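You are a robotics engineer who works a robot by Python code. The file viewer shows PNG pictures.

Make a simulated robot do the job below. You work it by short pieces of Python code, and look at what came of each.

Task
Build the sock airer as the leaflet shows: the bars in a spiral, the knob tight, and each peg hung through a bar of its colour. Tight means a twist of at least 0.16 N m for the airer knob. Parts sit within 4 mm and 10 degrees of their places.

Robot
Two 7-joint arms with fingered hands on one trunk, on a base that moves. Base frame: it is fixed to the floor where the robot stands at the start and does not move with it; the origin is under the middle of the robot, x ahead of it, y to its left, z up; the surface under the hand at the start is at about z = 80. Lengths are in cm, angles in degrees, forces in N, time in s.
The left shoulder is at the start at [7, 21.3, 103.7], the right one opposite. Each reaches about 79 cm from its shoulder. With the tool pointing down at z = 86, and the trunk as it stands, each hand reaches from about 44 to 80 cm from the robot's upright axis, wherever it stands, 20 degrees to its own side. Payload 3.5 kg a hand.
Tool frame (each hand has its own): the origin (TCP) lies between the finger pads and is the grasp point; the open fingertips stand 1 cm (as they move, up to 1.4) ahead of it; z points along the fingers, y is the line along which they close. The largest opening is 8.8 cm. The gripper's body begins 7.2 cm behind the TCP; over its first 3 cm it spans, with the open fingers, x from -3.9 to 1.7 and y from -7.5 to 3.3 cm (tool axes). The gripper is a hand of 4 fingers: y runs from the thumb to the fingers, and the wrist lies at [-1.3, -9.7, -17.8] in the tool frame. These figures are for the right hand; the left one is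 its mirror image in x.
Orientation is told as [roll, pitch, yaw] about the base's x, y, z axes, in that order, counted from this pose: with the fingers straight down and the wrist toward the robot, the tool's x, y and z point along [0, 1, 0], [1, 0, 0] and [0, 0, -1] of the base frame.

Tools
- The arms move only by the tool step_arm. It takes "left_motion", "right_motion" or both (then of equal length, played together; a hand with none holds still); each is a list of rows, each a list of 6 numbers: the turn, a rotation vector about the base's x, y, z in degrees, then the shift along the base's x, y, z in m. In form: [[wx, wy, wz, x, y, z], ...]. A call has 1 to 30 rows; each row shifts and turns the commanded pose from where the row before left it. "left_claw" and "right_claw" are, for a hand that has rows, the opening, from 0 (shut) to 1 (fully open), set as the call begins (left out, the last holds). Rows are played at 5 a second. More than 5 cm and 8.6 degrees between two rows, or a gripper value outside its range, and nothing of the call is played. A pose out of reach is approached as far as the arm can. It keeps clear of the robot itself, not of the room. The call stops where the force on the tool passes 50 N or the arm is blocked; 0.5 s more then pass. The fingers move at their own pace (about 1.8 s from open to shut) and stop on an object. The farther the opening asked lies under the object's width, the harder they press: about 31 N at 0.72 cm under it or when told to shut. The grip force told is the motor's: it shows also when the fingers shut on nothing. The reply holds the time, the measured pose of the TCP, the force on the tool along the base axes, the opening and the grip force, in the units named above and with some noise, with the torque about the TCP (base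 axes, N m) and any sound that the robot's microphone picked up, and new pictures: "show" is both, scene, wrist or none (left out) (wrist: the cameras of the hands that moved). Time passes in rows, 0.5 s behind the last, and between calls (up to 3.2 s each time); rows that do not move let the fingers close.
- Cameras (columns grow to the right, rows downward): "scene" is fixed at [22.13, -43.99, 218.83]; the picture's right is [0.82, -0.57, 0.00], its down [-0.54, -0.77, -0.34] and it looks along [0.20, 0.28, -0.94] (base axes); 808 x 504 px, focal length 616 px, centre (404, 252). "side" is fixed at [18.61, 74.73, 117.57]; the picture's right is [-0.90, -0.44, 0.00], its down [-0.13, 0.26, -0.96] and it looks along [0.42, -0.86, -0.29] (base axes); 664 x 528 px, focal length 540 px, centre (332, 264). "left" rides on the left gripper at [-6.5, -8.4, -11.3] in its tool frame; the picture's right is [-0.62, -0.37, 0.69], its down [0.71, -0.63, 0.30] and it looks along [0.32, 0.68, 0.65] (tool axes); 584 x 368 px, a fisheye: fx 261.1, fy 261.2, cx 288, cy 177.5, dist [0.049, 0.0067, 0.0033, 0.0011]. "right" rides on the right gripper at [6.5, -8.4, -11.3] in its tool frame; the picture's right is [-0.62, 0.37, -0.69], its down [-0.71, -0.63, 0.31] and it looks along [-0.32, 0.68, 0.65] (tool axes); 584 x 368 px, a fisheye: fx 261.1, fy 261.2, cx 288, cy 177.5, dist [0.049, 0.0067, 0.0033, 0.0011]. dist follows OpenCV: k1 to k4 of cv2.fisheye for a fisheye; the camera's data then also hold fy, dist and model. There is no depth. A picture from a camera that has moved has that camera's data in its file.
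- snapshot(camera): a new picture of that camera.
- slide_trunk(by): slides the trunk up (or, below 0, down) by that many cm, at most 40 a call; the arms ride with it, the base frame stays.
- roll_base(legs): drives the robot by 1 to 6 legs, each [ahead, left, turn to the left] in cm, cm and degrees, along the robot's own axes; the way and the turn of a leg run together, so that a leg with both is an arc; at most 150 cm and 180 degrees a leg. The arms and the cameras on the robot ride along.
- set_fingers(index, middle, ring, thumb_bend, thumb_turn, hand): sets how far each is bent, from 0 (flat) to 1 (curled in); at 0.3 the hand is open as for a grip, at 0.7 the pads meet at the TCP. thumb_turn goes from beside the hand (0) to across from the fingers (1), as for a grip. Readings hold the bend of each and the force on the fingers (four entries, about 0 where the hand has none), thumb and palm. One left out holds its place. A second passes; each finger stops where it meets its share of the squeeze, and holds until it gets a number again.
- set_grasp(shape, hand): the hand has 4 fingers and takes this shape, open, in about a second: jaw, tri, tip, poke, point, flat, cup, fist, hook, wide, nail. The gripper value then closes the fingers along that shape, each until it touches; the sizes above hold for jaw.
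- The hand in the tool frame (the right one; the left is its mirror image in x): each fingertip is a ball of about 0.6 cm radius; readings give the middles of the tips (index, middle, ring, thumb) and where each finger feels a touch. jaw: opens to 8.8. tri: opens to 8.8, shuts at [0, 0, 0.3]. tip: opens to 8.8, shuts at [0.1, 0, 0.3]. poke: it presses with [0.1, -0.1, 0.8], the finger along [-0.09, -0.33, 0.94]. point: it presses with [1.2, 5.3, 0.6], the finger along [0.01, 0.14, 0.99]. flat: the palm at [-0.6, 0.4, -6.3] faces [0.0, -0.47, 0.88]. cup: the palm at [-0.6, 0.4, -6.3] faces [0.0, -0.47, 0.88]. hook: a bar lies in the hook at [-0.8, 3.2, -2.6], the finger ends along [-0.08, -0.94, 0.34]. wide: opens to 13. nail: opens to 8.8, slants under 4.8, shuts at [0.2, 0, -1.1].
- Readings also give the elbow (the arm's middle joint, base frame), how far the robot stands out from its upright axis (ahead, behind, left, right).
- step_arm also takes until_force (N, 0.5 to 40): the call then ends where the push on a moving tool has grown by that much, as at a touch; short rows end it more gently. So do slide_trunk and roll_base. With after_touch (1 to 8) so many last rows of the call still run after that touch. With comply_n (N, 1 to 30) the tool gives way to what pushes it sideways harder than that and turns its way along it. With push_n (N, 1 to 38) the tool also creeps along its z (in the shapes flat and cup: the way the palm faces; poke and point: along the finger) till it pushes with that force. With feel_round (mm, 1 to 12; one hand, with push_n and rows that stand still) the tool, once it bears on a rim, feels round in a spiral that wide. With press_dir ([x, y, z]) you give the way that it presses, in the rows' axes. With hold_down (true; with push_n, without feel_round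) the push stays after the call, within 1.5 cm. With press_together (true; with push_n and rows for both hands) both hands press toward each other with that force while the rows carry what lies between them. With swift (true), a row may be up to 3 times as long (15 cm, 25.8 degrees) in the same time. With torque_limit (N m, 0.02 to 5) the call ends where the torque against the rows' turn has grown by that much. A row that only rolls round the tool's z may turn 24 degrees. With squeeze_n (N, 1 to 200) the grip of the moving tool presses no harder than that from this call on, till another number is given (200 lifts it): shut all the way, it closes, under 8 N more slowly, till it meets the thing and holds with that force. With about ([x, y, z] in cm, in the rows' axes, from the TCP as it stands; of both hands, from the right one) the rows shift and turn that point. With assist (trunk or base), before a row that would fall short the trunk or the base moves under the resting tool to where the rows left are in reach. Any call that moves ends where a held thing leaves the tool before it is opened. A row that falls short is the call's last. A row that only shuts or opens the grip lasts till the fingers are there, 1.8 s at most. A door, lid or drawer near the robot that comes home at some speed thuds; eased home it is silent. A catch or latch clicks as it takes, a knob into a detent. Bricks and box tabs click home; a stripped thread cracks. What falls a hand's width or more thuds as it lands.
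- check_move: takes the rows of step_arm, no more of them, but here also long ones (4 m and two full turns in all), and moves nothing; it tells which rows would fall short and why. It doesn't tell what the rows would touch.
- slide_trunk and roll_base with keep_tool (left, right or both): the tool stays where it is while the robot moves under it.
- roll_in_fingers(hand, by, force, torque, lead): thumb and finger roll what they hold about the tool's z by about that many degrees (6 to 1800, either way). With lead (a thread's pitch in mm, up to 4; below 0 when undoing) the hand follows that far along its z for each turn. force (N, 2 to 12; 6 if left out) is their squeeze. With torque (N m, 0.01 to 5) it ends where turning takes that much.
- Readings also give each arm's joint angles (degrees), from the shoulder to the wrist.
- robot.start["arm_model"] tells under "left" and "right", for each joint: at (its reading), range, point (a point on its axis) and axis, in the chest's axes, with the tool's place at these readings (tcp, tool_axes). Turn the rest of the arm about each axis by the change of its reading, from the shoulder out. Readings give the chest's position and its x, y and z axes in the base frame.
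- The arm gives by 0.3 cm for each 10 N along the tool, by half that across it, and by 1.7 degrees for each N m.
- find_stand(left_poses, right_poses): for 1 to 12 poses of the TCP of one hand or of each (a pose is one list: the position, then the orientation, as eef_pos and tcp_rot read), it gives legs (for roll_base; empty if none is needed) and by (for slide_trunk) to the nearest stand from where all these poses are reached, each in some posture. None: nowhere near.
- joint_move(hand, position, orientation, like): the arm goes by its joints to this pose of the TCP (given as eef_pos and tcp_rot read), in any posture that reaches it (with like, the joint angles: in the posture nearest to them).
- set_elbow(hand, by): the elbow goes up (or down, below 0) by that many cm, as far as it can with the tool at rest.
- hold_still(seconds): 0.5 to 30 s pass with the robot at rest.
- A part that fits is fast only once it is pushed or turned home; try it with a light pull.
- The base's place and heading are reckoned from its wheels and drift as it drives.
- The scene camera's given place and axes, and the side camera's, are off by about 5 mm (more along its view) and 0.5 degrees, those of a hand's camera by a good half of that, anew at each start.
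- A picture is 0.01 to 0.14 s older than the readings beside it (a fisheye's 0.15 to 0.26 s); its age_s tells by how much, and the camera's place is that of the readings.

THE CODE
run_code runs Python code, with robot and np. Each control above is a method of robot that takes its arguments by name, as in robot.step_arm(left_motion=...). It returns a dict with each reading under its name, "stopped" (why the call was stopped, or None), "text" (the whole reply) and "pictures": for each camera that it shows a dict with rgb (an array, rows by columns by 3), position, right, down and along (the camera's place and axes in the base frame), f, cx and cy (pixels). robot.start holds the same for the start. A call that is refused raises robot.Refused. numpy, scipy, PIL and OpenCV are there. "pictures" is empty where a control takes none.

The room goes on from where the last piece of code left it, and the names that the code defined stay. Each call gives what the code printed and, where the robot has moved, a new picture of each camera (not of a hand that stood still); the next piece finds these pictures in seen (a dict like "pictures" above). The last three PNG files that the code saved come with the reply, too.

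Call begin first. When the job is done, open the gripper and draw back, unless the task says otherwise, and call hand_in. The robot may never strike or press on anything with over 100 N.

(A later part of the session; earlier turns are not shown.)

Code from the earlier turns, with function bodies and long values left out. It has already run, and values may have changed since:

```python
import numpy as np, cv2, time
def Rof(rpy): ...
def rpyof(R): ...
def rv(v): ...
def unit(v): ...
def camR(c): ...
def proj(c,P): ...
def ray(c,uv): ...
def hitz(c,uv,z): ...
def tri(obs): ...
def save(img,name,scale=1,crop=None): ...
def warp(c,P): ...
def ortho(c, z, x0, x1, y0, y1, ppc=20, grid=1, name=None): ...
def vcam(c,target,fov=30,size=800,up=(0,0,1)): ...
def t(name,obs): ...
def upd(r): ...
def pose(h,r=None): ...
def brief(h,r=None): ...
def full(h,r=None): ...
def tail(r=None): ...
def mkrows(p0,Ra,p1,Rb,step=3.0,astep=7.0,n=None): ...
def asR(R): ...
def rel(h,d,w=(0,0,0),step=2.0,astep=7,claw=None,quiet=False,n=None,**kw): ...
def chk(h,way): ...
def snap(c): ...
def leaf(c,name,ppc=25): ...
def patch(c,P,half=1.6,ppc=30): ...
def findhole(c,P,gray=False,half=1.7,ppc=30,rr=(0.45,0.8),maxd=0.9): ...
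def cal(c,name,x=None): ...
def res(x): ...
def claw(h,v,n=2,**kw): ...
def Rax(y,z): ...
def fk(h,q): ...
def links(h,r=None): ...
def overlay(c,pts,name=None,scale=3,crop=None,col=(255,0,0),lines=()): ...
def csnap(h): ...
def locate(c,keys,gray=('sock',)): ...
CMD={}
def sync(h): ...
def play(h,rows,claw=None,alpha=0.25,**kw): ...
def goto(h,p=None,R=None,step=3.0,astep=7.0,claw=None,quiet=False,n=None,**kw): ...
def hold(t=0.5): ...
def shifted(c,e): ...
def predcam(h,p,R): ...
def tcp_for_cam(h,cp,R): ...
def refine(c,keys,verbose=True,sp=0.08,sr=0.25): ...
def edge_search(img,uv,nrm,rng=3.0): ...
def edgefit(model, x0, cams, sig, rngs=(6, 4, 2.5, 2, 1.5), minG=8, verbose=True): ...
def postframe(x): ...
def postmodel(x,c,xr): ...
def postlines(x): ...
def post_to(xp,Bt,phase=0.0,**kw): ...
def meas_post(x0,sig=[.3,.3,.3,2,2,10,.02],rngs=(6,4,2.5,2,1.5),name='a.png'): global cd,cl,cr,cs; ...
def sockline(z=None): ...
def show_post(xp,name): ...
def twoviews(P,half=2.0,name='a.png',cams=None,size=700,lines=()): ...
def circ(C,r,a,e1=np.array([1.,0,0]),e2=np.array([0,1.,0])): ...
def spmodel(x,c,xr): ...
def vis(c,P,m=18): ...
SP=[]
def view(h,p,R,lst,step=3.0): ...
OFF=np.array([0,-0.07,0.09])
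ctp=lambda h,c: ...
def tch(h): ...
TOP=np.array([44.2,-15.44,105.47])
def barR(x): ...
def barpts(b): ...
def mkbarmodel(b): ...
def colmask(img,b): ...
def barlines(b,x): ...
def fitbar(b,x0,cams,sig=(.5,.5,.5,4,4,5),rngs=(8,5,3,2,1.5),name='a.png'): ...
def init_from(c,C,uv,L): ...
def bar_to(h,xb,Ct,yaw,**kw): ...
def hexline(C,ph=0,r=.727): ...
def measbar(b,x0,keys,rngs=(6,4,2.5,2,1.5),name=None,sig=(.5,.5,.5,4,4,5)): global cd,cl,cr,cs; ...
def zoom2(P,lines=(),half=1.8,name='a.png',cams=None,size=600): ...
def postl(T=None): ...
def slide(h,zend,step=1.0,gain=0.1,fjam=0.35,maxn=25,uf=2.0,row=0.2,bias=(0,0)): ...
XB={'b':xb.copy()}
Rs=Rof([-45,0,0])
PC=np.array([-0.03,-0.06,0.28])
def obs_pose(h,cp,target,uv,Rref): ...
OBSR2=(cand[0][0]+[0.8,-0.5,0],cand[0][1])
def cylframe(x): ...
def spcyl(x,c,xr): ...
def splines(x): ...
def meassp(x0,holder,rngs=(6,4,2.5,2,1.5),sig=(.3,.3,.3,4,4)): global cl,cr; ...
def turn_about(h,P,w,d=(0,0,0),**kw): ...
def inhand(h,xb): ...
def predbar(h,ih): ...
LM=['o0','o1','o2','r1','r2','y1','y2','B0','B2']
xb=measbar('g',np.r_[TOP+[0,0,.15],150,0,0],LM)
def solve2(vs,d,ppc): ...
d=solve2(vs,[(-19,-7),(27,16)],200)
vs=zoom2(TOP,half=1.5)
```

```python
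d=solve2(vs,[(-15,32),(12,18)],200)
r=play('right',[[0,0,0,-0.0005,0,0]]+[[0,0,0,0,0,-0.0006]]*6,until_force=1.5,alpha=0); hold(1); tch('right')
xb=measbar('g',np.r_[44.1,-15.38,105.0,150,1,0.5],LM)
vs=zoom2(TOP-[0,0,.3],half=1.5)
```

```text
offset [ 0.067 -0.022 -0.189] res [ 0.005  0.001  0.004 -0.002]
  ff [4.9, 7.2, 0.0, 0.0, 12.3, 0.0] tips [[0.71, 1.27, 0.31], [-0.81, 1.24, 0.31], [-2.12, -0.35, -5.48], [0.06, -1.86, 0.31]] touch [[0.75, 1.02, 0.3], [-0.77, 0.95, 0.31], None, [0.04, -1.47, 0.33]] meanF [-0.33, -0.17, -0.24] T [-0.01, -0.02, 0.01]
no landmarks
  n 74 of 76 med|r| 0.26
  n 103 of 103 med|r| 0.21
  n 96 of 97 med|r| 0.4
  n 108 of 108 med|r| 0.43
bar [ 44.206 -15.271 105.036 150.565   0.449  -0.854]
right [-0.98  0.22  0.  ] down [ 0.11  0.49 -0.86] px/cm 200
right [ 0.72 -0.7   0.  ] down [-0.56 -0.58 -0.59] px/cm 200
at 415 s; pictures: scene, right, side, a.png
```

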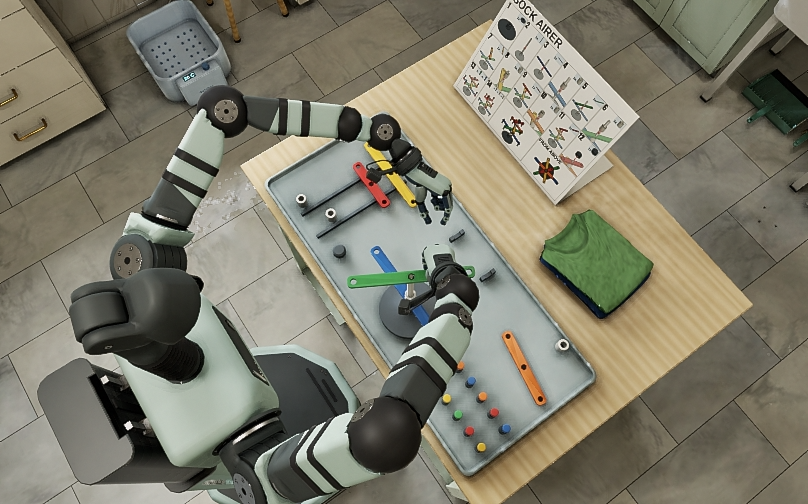

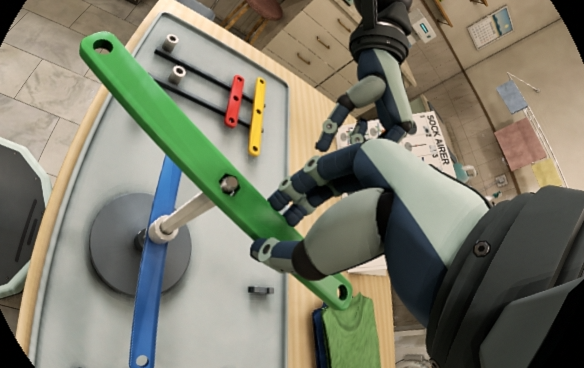

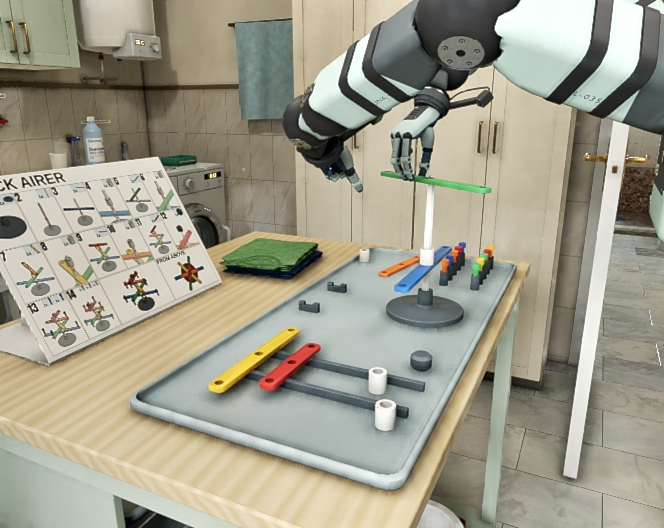

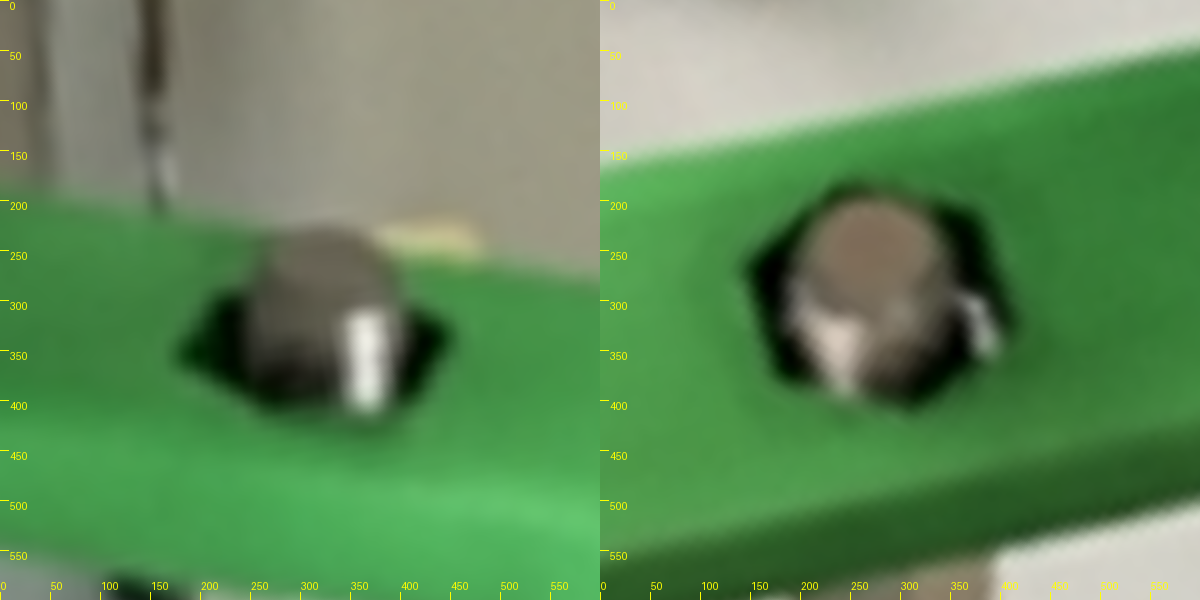

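```python
r=play('right',[[0,0,0,-0.0004,0,0]]+[[0,0,0,0,0,-0.0006]]*6,until_force=1.5,alpha=0); brief('right'); hold(1); tch('right')
xb=measbar('g',np.r_[44.15,-15.33,104.7,150,0,0],LM)
vs=zoom2(TOP-[0,0,.5],half=1.5)
```

```text
right pos [47.44, -16.91, 104.97] rot [3.1, -0.4, 62.0] F [-0.7, 0.1, 0.0] T [-0.02, 0.0, 0.0] gap 1.68 gf 12.1 stop: None
  ff [4.9, 7.4, 0.0, 0.0, 12.2, 0.0] tips [[0.73, 1.38, 0.26], [-0.71, 1.32, 0.29], [-2.12, -0.35, -5.48], [0.06, -1.86, 0.31]] touch [[0.66, 1.01, 0.33], [-0.77, 1.01, 0.33], None, [0.03, -1.38, 0.37]] meanF [0.43, -0.32, -0.25] T [0.0, 0.0, 0.01]
no landmarks
  n 75 of 76 med|r| 0.23
  n 100 of 103 med|r| 0.23
  n 96 of 96 med|r| 0.39
  n 109 of 109 med|r| 0.49
bar [ 44.045 -15.279 104.702 150.892   0.478  -0.487]
right [-0.98  0.22  0.  ] down [ 0.11  0.5  -0.86] px/cm 200
right [ 0.71 -0.71  0.  ] down [-0.56 -0.56 -0.6 ] px/cm 200
at 418 s; pictures: scene, side, a.png
```

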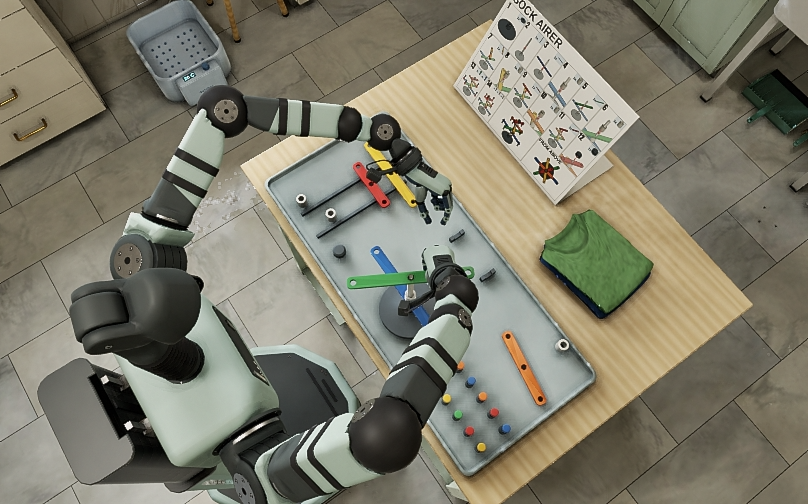

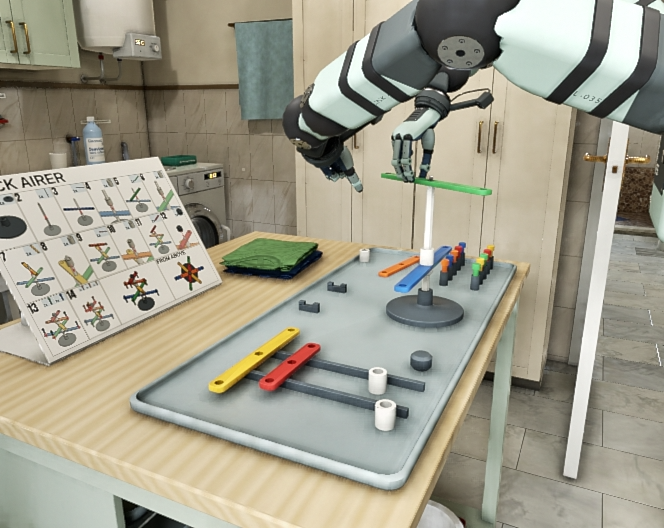

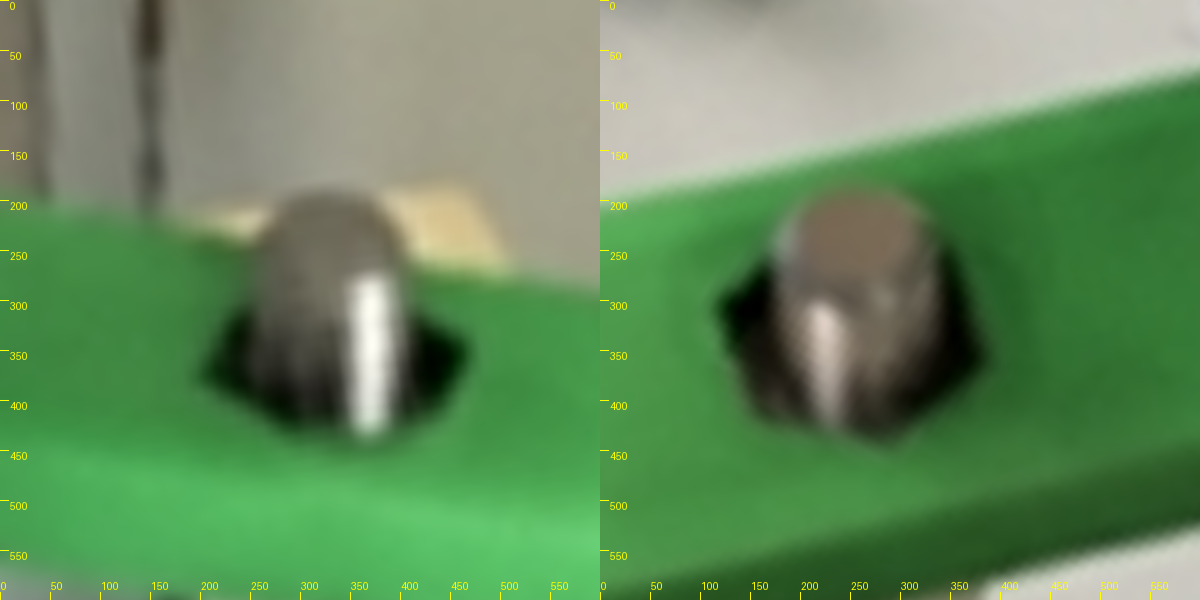

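```python
ok=slide('right',94.3,step=0.8,fjam=0.45,uf=2.0,gain=0.07); print(ok); links('right'); tch('right')
xb=measbar('g',np.r_[44.15,-15.33,CMD['right'][0][2]-0.3,150,0,0],LM,rngs=(10,6,4,2.5,1.5))
```

```text
0 [ 47.46 -16.93 104.27] [47.5, -17.01, 104.11] [ 1.07 -0.71 -0.3 ]  
1 [ 47.54 -16.98 103.47] [47.58, -16.95, 103.38] [-0.03 -0.57 -0.12]  
2 [ 47.54 -17.02 102.67] [47.5, -17.02, 102.67] [ 0.   -0.14 -0.58]  
3 [ 47.54 -17.02 101.87] [47.44, -16.93, 101.77] [-0.7  -0.05 -0.27]  
4 [ 47.49 -17.02 101.07] [47.53, -17.08, 101.01] [ 0.56  0.08 -0.17]  
5 [ 47.53 -17.02 100.27] [47.51, -17.03, 100.27] [ 0.53 -0.54 -0.08]  
6 [ 47.57 -17.06  99.47] [47.62, -17.05, 99.37] [-0.18 -0.54 -0.3 ]  
7 [ 47.57 -17.1   98.67] [47.58, -17.07, 98.5] [ 0.01  0.18 -0.18]  
8 [ 47.57 -17.1   97.87] [47.58, -17.01, 97.78] [-0.9   0.31 -0.41]  
9 [ 47.5  -17.07  97.07] [47.58, -17.07, 97.08] [-0.26  0.06 -0.41]  
10 [ 47.48 -17.07  96.27] [47.52, -17.1, 96.14] [ 0.67 -0.18 -0.2 ]  
11 [ 47.53 -17.07  95.47] [47.56, -17.15, 95.29] [-0.2   0.15 -0.44]  
12 [ 47.53 -17.07  94.67] [47.64, -17.16, 94.69] [-0.42  0.19  0.14]  
13 [ 47.5  -17.07  94.3 ] [47.41, -16.98, 94.12] [-0.83 -0.35 -0.73]  
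True
right q [133.7, 12.8, 17.5, 106.3, -12.8, -12.8, -56.0] elbow [ 28.1 -37.9 133.7] j5 [ 41.3 -30.7 117.1] j6 [ 44.6 -26.8 112. ] j7 [ 46.  -23.7 107.7] tcp [ 47.3 -17.1  94.4]
  ff [4.6, 7.6, 0.0, 0.1, 13.0, 0.0] tips [[0.86, 1.51, 0.3], [-0.75, 1.38, 0.31], [-2.12, -0.35, -5.48], [0.12, -1.58, 0.2]] touch [[0.82, 1.1, 0.32], [-0.85, 0.91, 0.32], None, [0.12, -1.43, 0.24]] meanF [-0.83, -0.35, -0.73] T [-0.05, 0.02, 0.01]
no landmarks
  n 90 of 96 med|r| 0.63
  n 84 of 88 med|r| 0.26
  n 100 of 100 med|r| 0.4
  n 105 of 106 med|r| 0.41
bar [ 44.146 -15.293  93.711 149.392   3.162   0.271]
at 448 s; pictures: scene, right, side
```

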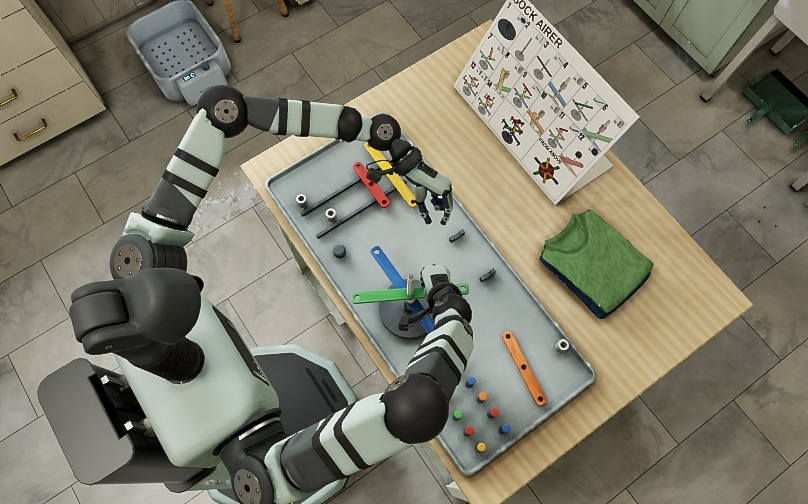

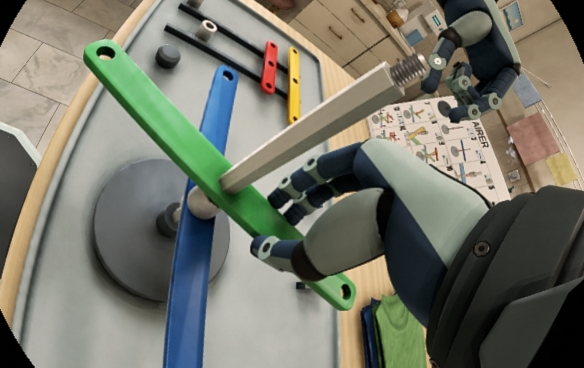

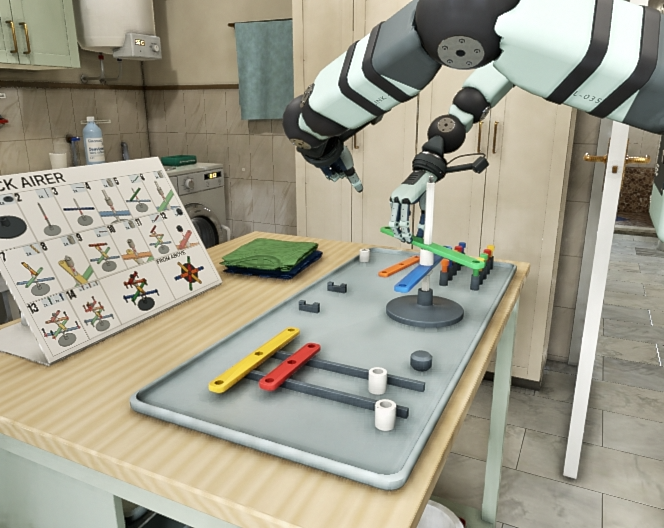

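```python
r=rel('right',[0,0,-0.4],step=0.1,until_force=2.0); hold(.6); tch('right')
claw('right',0.45,n=3); tail()
rel('right',[1.3,-0.75,3],step=1.0,until_force=4); rel('right',[4,-3,5],step=1.5,until_force=4)
goto('left',[52,6,104],[-40,0,-10],step=2.5)
goto('right',*OBSR2,claw=0.2,step=2,astep=5); hold(1); links('right')
xb=measbar('g',np.r_[44.15,-15.33,93.57,150,0,0],LM,rngs=(8,6,4,2.5,1.5),name='a.png'); XB['g']=xb.copy()
```

```text
right pos [47.62, -17.08, 93.86] rot [3.0, -0.5, 61.9] F [-0.8, -0.1, -0.3] T [0.02, -0.01, 0.01] gap 1.85 gf 11.4 stop: None
  ff [5.2, 6.8, 0.1, 0.0, 12.4, 0.1] tips [[0.86, 1.51, 0.3], [-0.75, 1.38, 0.31], [-2.12, -0.35, -5.48], [0.12, -1.58, 0.2]] touch [[0.76, 1.05, 0.33], [-0.85, 1.0, 0.3], None, [0.05, -1.27, 0.17]] meanF [-0.12, -0.26, 0.19] T [0.01, -0.03, 0.05]
right joints allow a turn about the tool's z of: [100.0, -150.0]
right pos [48.79, -17.79, 96.96] rot [3.0, -0.5, 61.9] F [0.4, -0.3, 1.0] T [-0.02, 0.01, -0.03] gap 3.98 gf 0.0 stop: None
right pos [52.9, -20.68, 101.92] rot [3.1, -0.4, 61.8] F [-0.1, 0.2, 0.0] T [0.0, 0.01, 0.0] gap 3.98 gf 0.0 stop: None
left pos [51.95, 6.07, 104.03] rot [-40.2, 0.0, -10.1] F [-0.4, 0.0, -0.5] T [-0.03, 0.02, 0.02] gap 1.83 gf 0.0 stop: None
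right pos [53.88, -19.11, 102.99] rot [38.3, -16.9, 44.2] F [0.7, -0.7, 0.6] T [-0.01, 0.04, 0.0] gap 1.6 gf 0.1 stop: None
right q [117.5, 34.6, 32.8, 82.3, -26.3, -38.1, -33.3] elbow [ 28.8 -47.8 125.1] j5 [ 47.3 -41.5 114.2] j6 [ 52.7 -36.9 112.9] j7 [ 53.8 -32.1 110.6] tcp [ 53.7 -19.2 103.1]
  n 109 of 109 med|r| 0.26
  n 109 of 109 med|r| 0.2
  n 110 of 114 med|r| 0.35
  n 114 of 114 med|r| 0.14
bar [ 44.175 -15.401  93.528 149.555  -0.194   1.578]
at 462 s; pictures: scene, right, left, side, a.png
```

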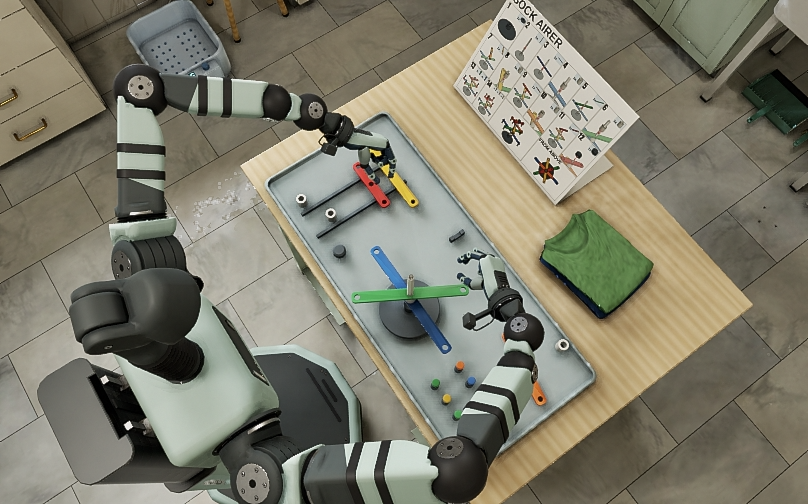

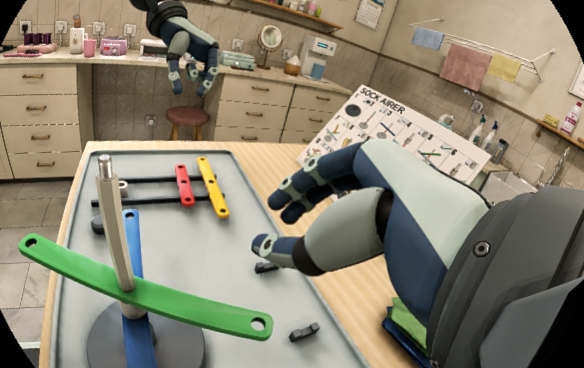

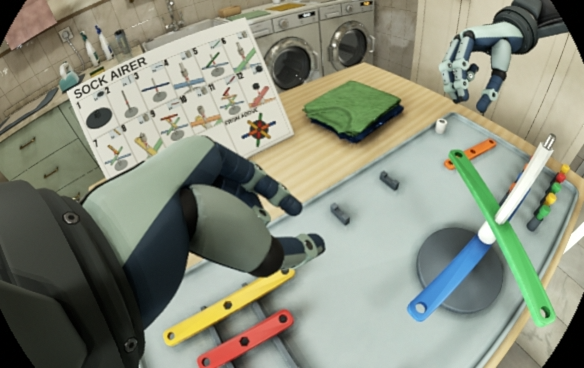

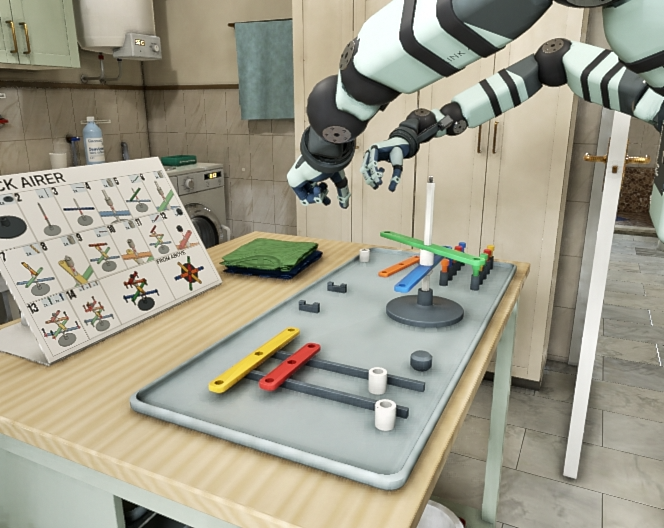

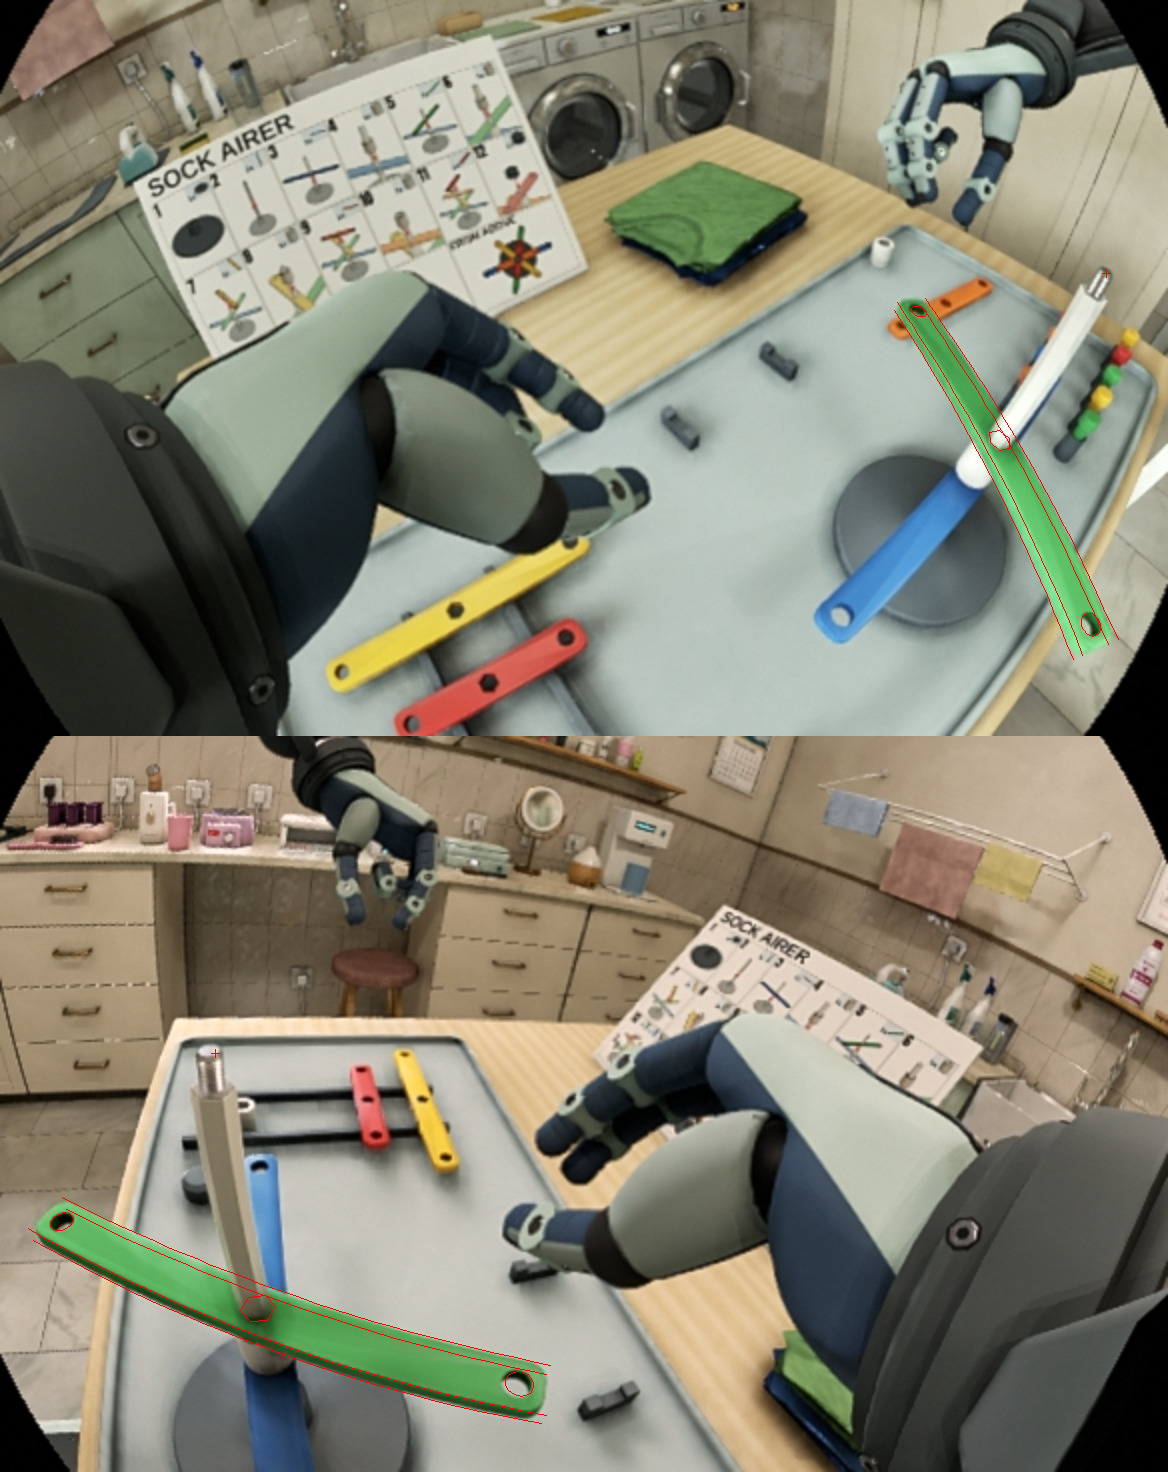

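```python
TOP=np.array([44.13,-15.37,105.5])
def pick_sp(h,xy,Rs,PC,z=82.35,sq=10):
    Pg=np.array([xy[0],xy[1],z])-OFF-Rs@PC
    goto(h,Pg+[0,0,7],Rs,claw=0.46,step=2.5,quiet=True); goto(h,Pg+[0,0,2.5],Rs,step=1,quiet=True)
    r=goto(h,Pg,Rs,step=0.5,until_force=2.5)
    if r['stopped']: return False
    hold(.6); c0=csnap(h)
    claw(h,0.0,n=3,squeeze_n=sq); hold(1); tch(h); c1=csnap(h)
    rel(h,[0,0,4],step=0.8); hold(1); tch(h); c2=csnap(h)
    sl=(slice(130,300),slice(220,380) if h=='left' else slice(196,356))
    save(np.hstack([c['rgb'][sl] for c in (c0,c1,c2)]),'a.png',3.5); return True
goto('left',[44,16,95],Rs,step=2.5)
pick_sp('left',SP[1][:2]+[0,0.03],Rs,PC); links('left')
```

```text
left pos [44.0, 16.05, 94.96] rot [-44.9, 0.1, -0.1] F [0.4, 0.1, -0.1] T [0.02, -0.05, 0.01] gap 1.83 gf 0.1 stop: None
left pos [41.73, 14.4, 82.5] rot [-45.1, 0.0, -0.1] F [0.3, 0.1, -0.7] T [0.07, 0.04, 0.02] gap 4.05 gf 0.1 stop: None
  ff [8.4, 0.0, 0.0, 0.0, 8.4, 0.0] tips [[0.01, 1.53, 0.36], [0.67, -0.18, -4.84], [2.09, -0.37, -5.34], [-0.03, -1.47, 0.22]] touch [[0.01, 1.14, 0.3], None, None, [-0.06, -1.09, 0.17]] meanF [-0.15, -0.06, 0.01] T [0.03, -0.01, 0.01]
left pos [41.92, 14.43, 86.3] rot [-45.0, 0.0, 0.1] F [0.0, 1.3, 0.1] T [-0.03, -0.01, 0.0] gap 1.96 gf 9.7 stop: None
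  ff [8.4, 0.0, 0.1, 0.0, 8.4, 0.0] tips [[0.01, 1.53, 0.36], [0.67, -0.18, -4.84], [2.16, -0.38, -5.49], [-0.03, -1.47, 0.22]] touch [[-0.03, 1.08, 0.3], None, None, [-0.02, -1.09, 0.11]] meanF [0.02, -0.15, -0.06] T [0.0, 0.0, -0.02]
left q [125.8, 76.4, 11.7, 115.1, -6.7, -5.9, -46.7] elbow [ 12.9  38.9 117.6] j5 [ 27.2  31.3 102.2] j6 [31.9 27.8 98. ] j7 [35.2 24.7 94.9] tcp [41.6 14.4 86.3]
at 475 s; pictures: scene, left, side, a.png
```

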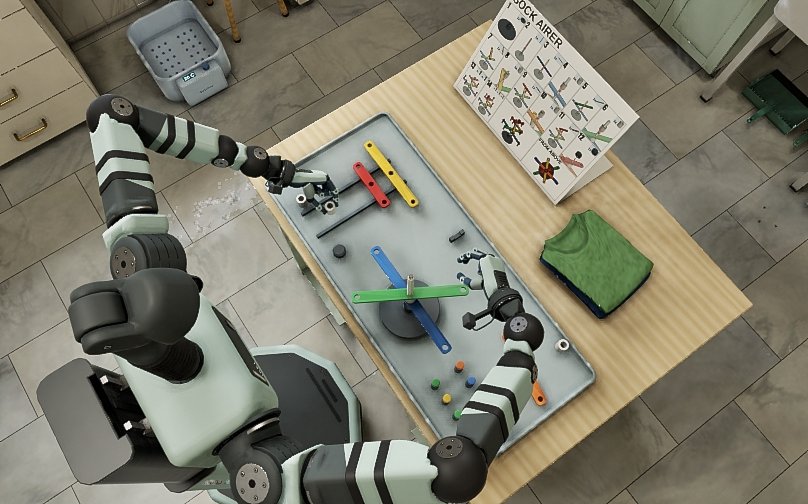

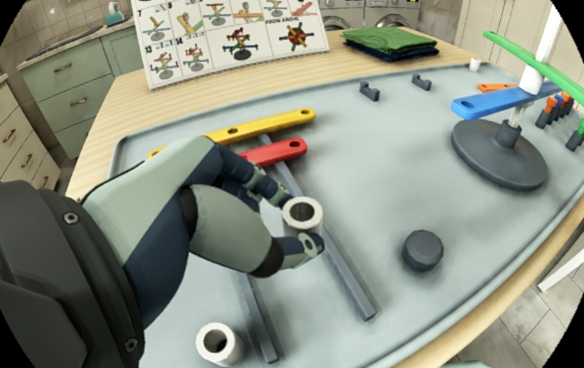

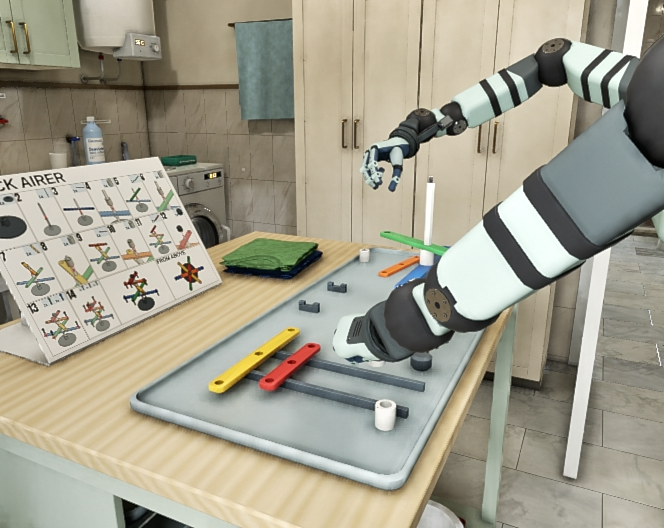

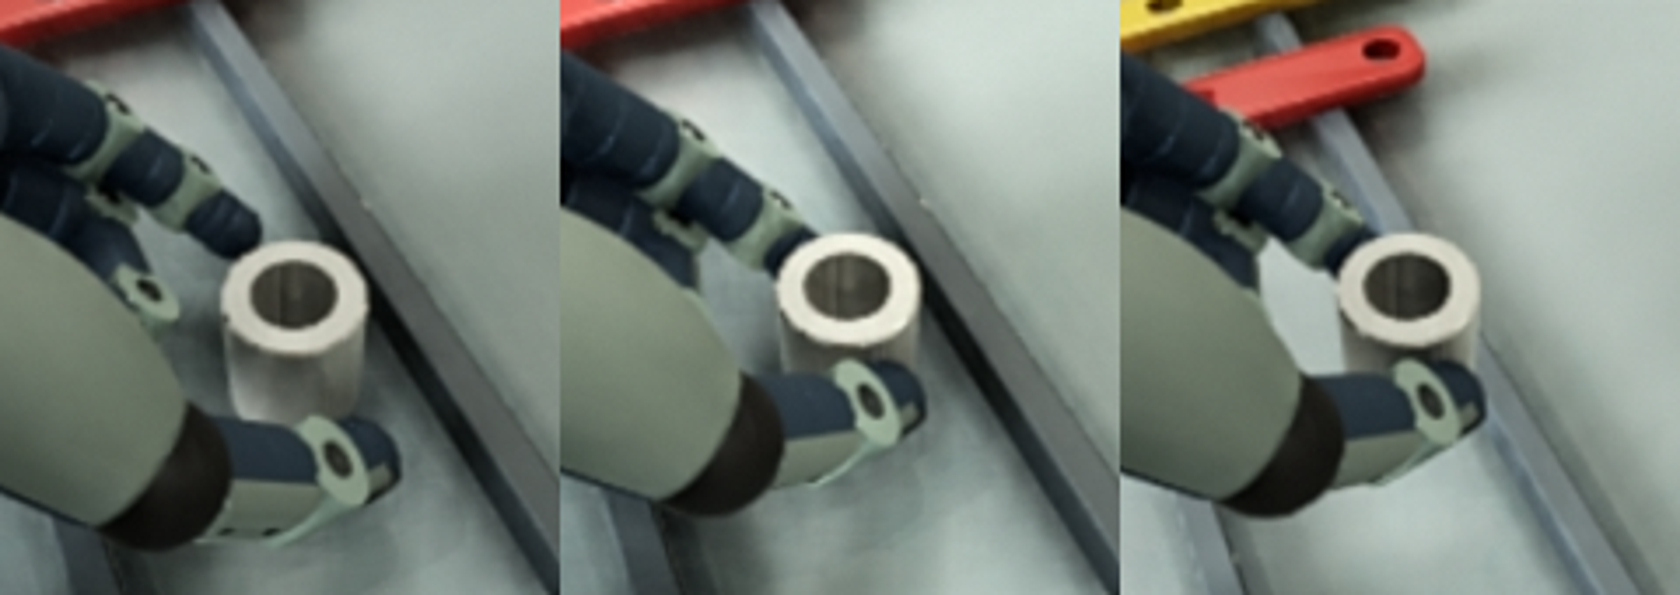

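```python
goto('left',[43,12,109.5],Rs,step=2.5,quiet=True); goto('left',[44.08,-15.05,109.0],Rs,step=2); links('left')
rel('left',[0,0,-1.1],step=0.3,until_force=2); hold(1)
p,R=CMD['left']; xs=meassp(np.r_[p+OFF+R@PC+[0,0,1.0],0,0],'left')
vs=zoom2(TOP+[0,0,1.0],splines(xs)+postl(),half=3.0)
```

```text
left pos [44.01, -15.09, 109.25] rot [-45.0, 0.0, -0.1] F [-0.5, -0.1, 0.5] T [0.02, -0.02, 0.0] gap 1.95 gf 9.9 stop: None
left q [135.6, 29.5, 59.4, 126.2, 28.4, 17.0, 22.2] elbow [ 25.1  22.7 134.1] j5 [ 31.4   2.7 126.3] j6 [ 34.1  -1.5 121. ] j7 [ 37.4  -4.6 117.9] tcp [ 43.8 -14.9 109.4]
left pos [44.15, -14.99, 108.0] rot [-45.0, 0.0, 0.0] F [0.2, -0.1, -0.3] T [-0.02, 0.0, -0.03] gap 1.95 gf 10.0 stop: None
  n 34 of 34 med|r| 0.33
  n 66 of 66 med|r| 0.24
spacer [ 44.135 -15.209 109.015   0.899   0.397] bottom [ 44.091 -15.228 106.215]
right [-0.4  -0.92  0.  ] down [-0.76  0.33 -0.55] px/cm 100
right [ 0.99  0.17 -0.  ] down [ 0.07 -0.43 -0.9 ] px/cm 100
at 484 s; pictures: scene, left, side, a.png
```

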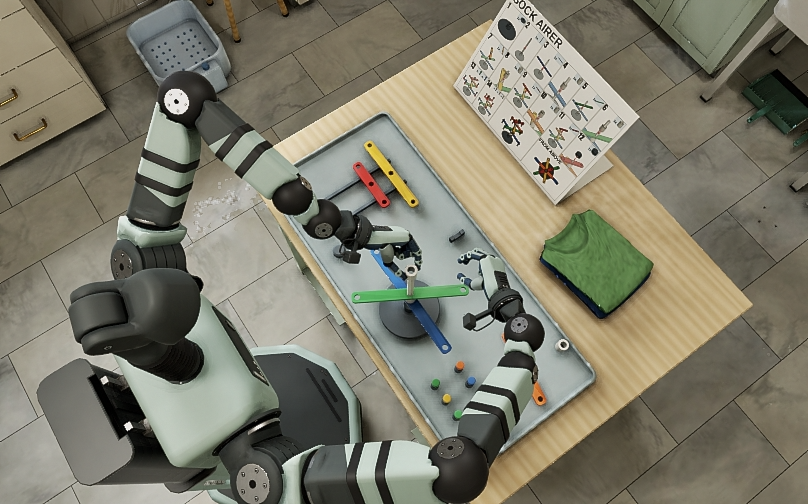

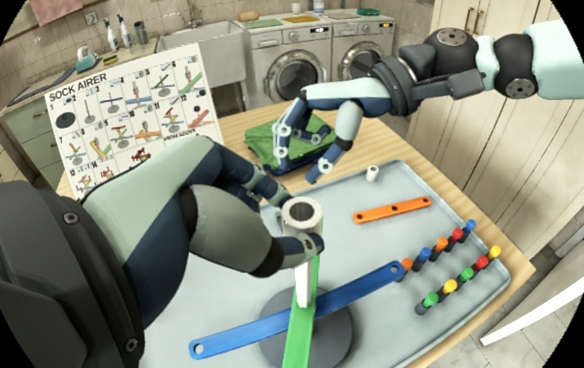

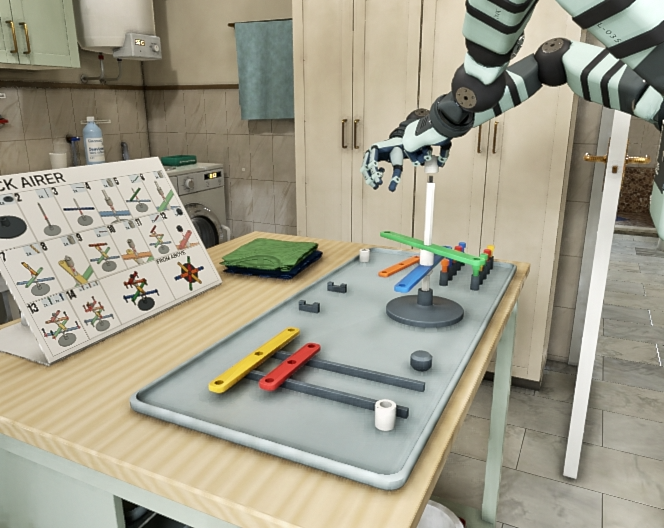

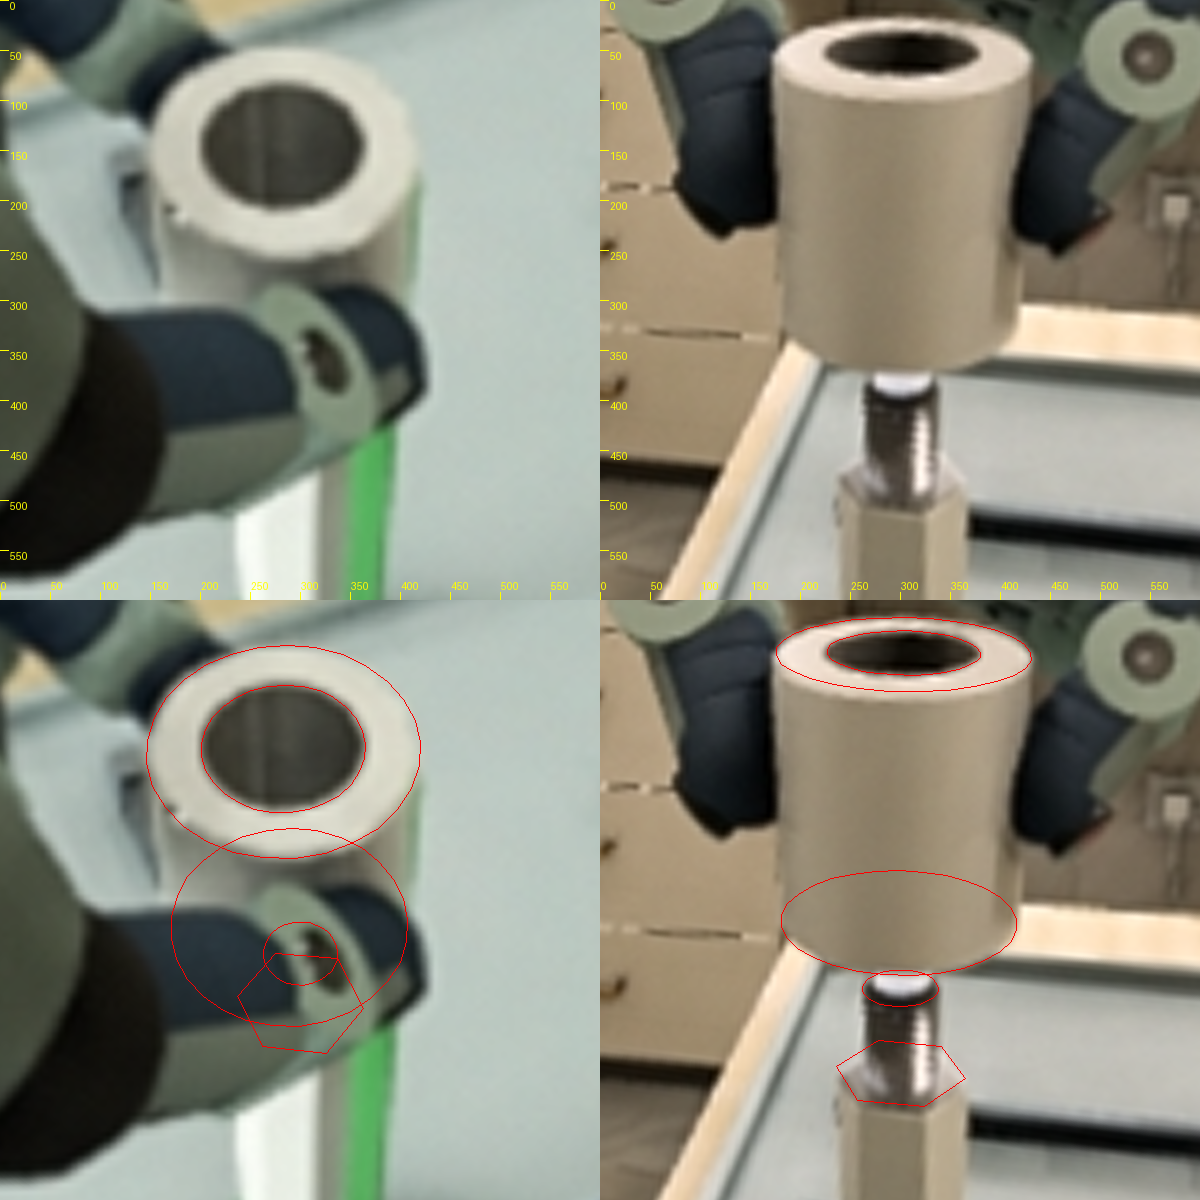

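```python
rel('left',[0.02,-0.1,-0.2],n=2,quiet=True); rel('left',[0,0,-1.45],step=0.2,until_force=1.5,alpha=0); hold(1); tch('left')
cl=csnap('left'); cr=csnap('right'); vs=zoom2(TOP+[0,0,0.3],half=3.0)
```

```text
left pos [44.21, -15.03, 106.41] rot [-44.8, 0.1, -0.2] F [0.2, 0.2, -0.8] T [-0.01, 0.02, 0.02] gap 1.95 gf 10.4 stop: None
  ff [8.3, 0.0, 0.0, 0.0, 8.2, 0.1] tips [[0.01, 1.53, 0.36], [0.67, -0.18, -4.84], [2.16, -0.38, -5.49], [-0.03, -1.47, 0.22]] touch [[-0.03, 1.11, 0.35], None, None, [-0.06, -1.13, 0.23]] meanF [0.06, 0.01, 0.07] T [-0.02, 0.0, -0.01]
right [-0.41 -0.91  0.  ] down [-0.75  0.33 -0.58] px/cm 100
right [ 0.99  0.16 -0.  ] down [ 0.08 -0.46 -0.88] px/cm 100
at 488 s; pictures: scene, left, side, a.png
```

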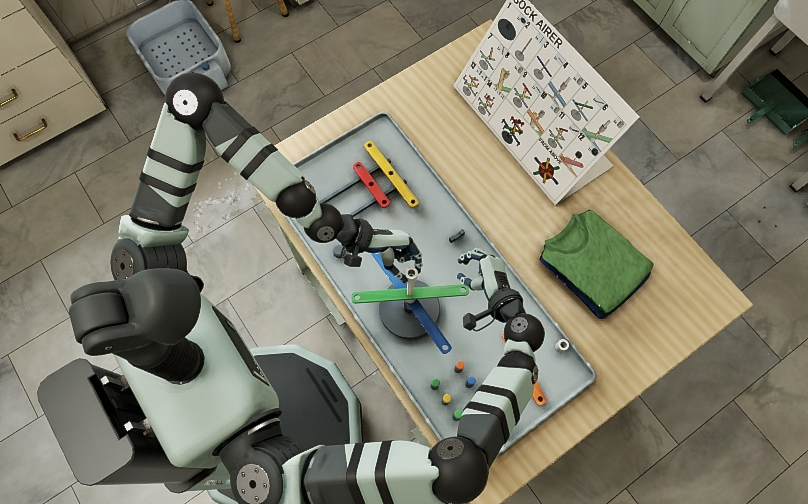

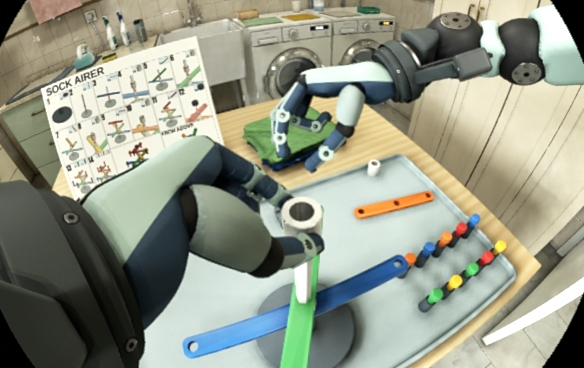

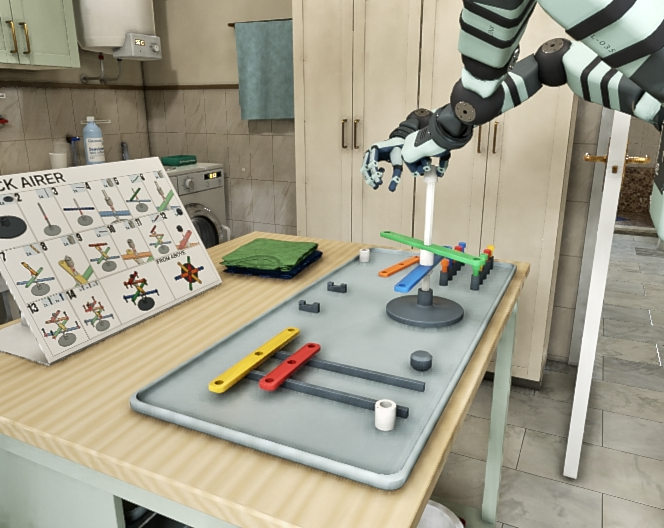

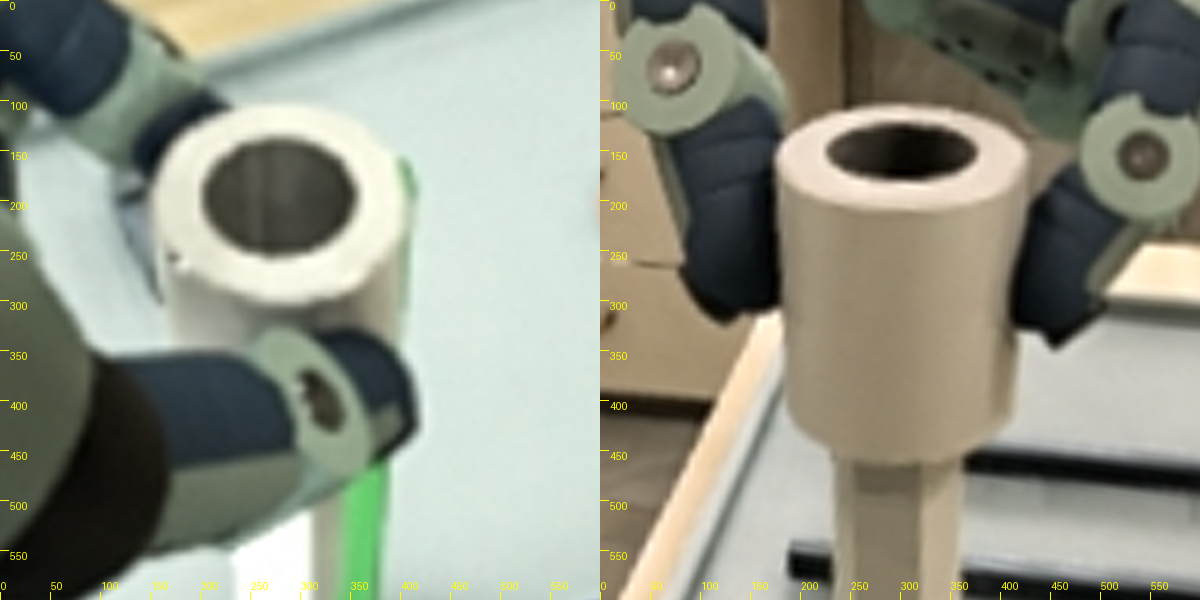

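```python
r=play('left',[[0,0,0,0,-0.0007,0]]+[[0,0,0,0,0,-0.001]]*11,until_force=2,alpha=0); brief('left'); hold(1); tch('left')
cl=csnap('left'); cr=csnap('right'); vs=zoom2(TOP+[0,0,0.0],half=3.0)
```

```text
left pos [43.93, -15.21, 105.35] rot [-45.0, 0.2, -0.1] F [0.3, -0.4, 0.2] T [0.0, -0.01, -0.01] gap 1.95 gf 10.2 stop: None
  ff [8.3, 0.1, 0.0, 0.1, 8.5, 0.2] tips [[0.01, 1.53, 0.36], [0.67, -0.18, -4.84], [2.16, -0.38, -5.49], [-0.03, -1.47, 0.22]] touch [[0.06, 1.11, 0.38], None, None, [0.02, -1.07, 0.24]] meanF [0.0, -0.08, 0.14] T [-0.01, -0.01, -0.02]
right [-0.39 -0.92  0.  ] down [-0.74  0.31 -0.6 ] px/cm 100
right [ 0.99  0.16 -0.  ] down [ 0.08 -0.48 -0.87] px/cm 100
at 491 s; pictures: scene, left, side, a.png
```

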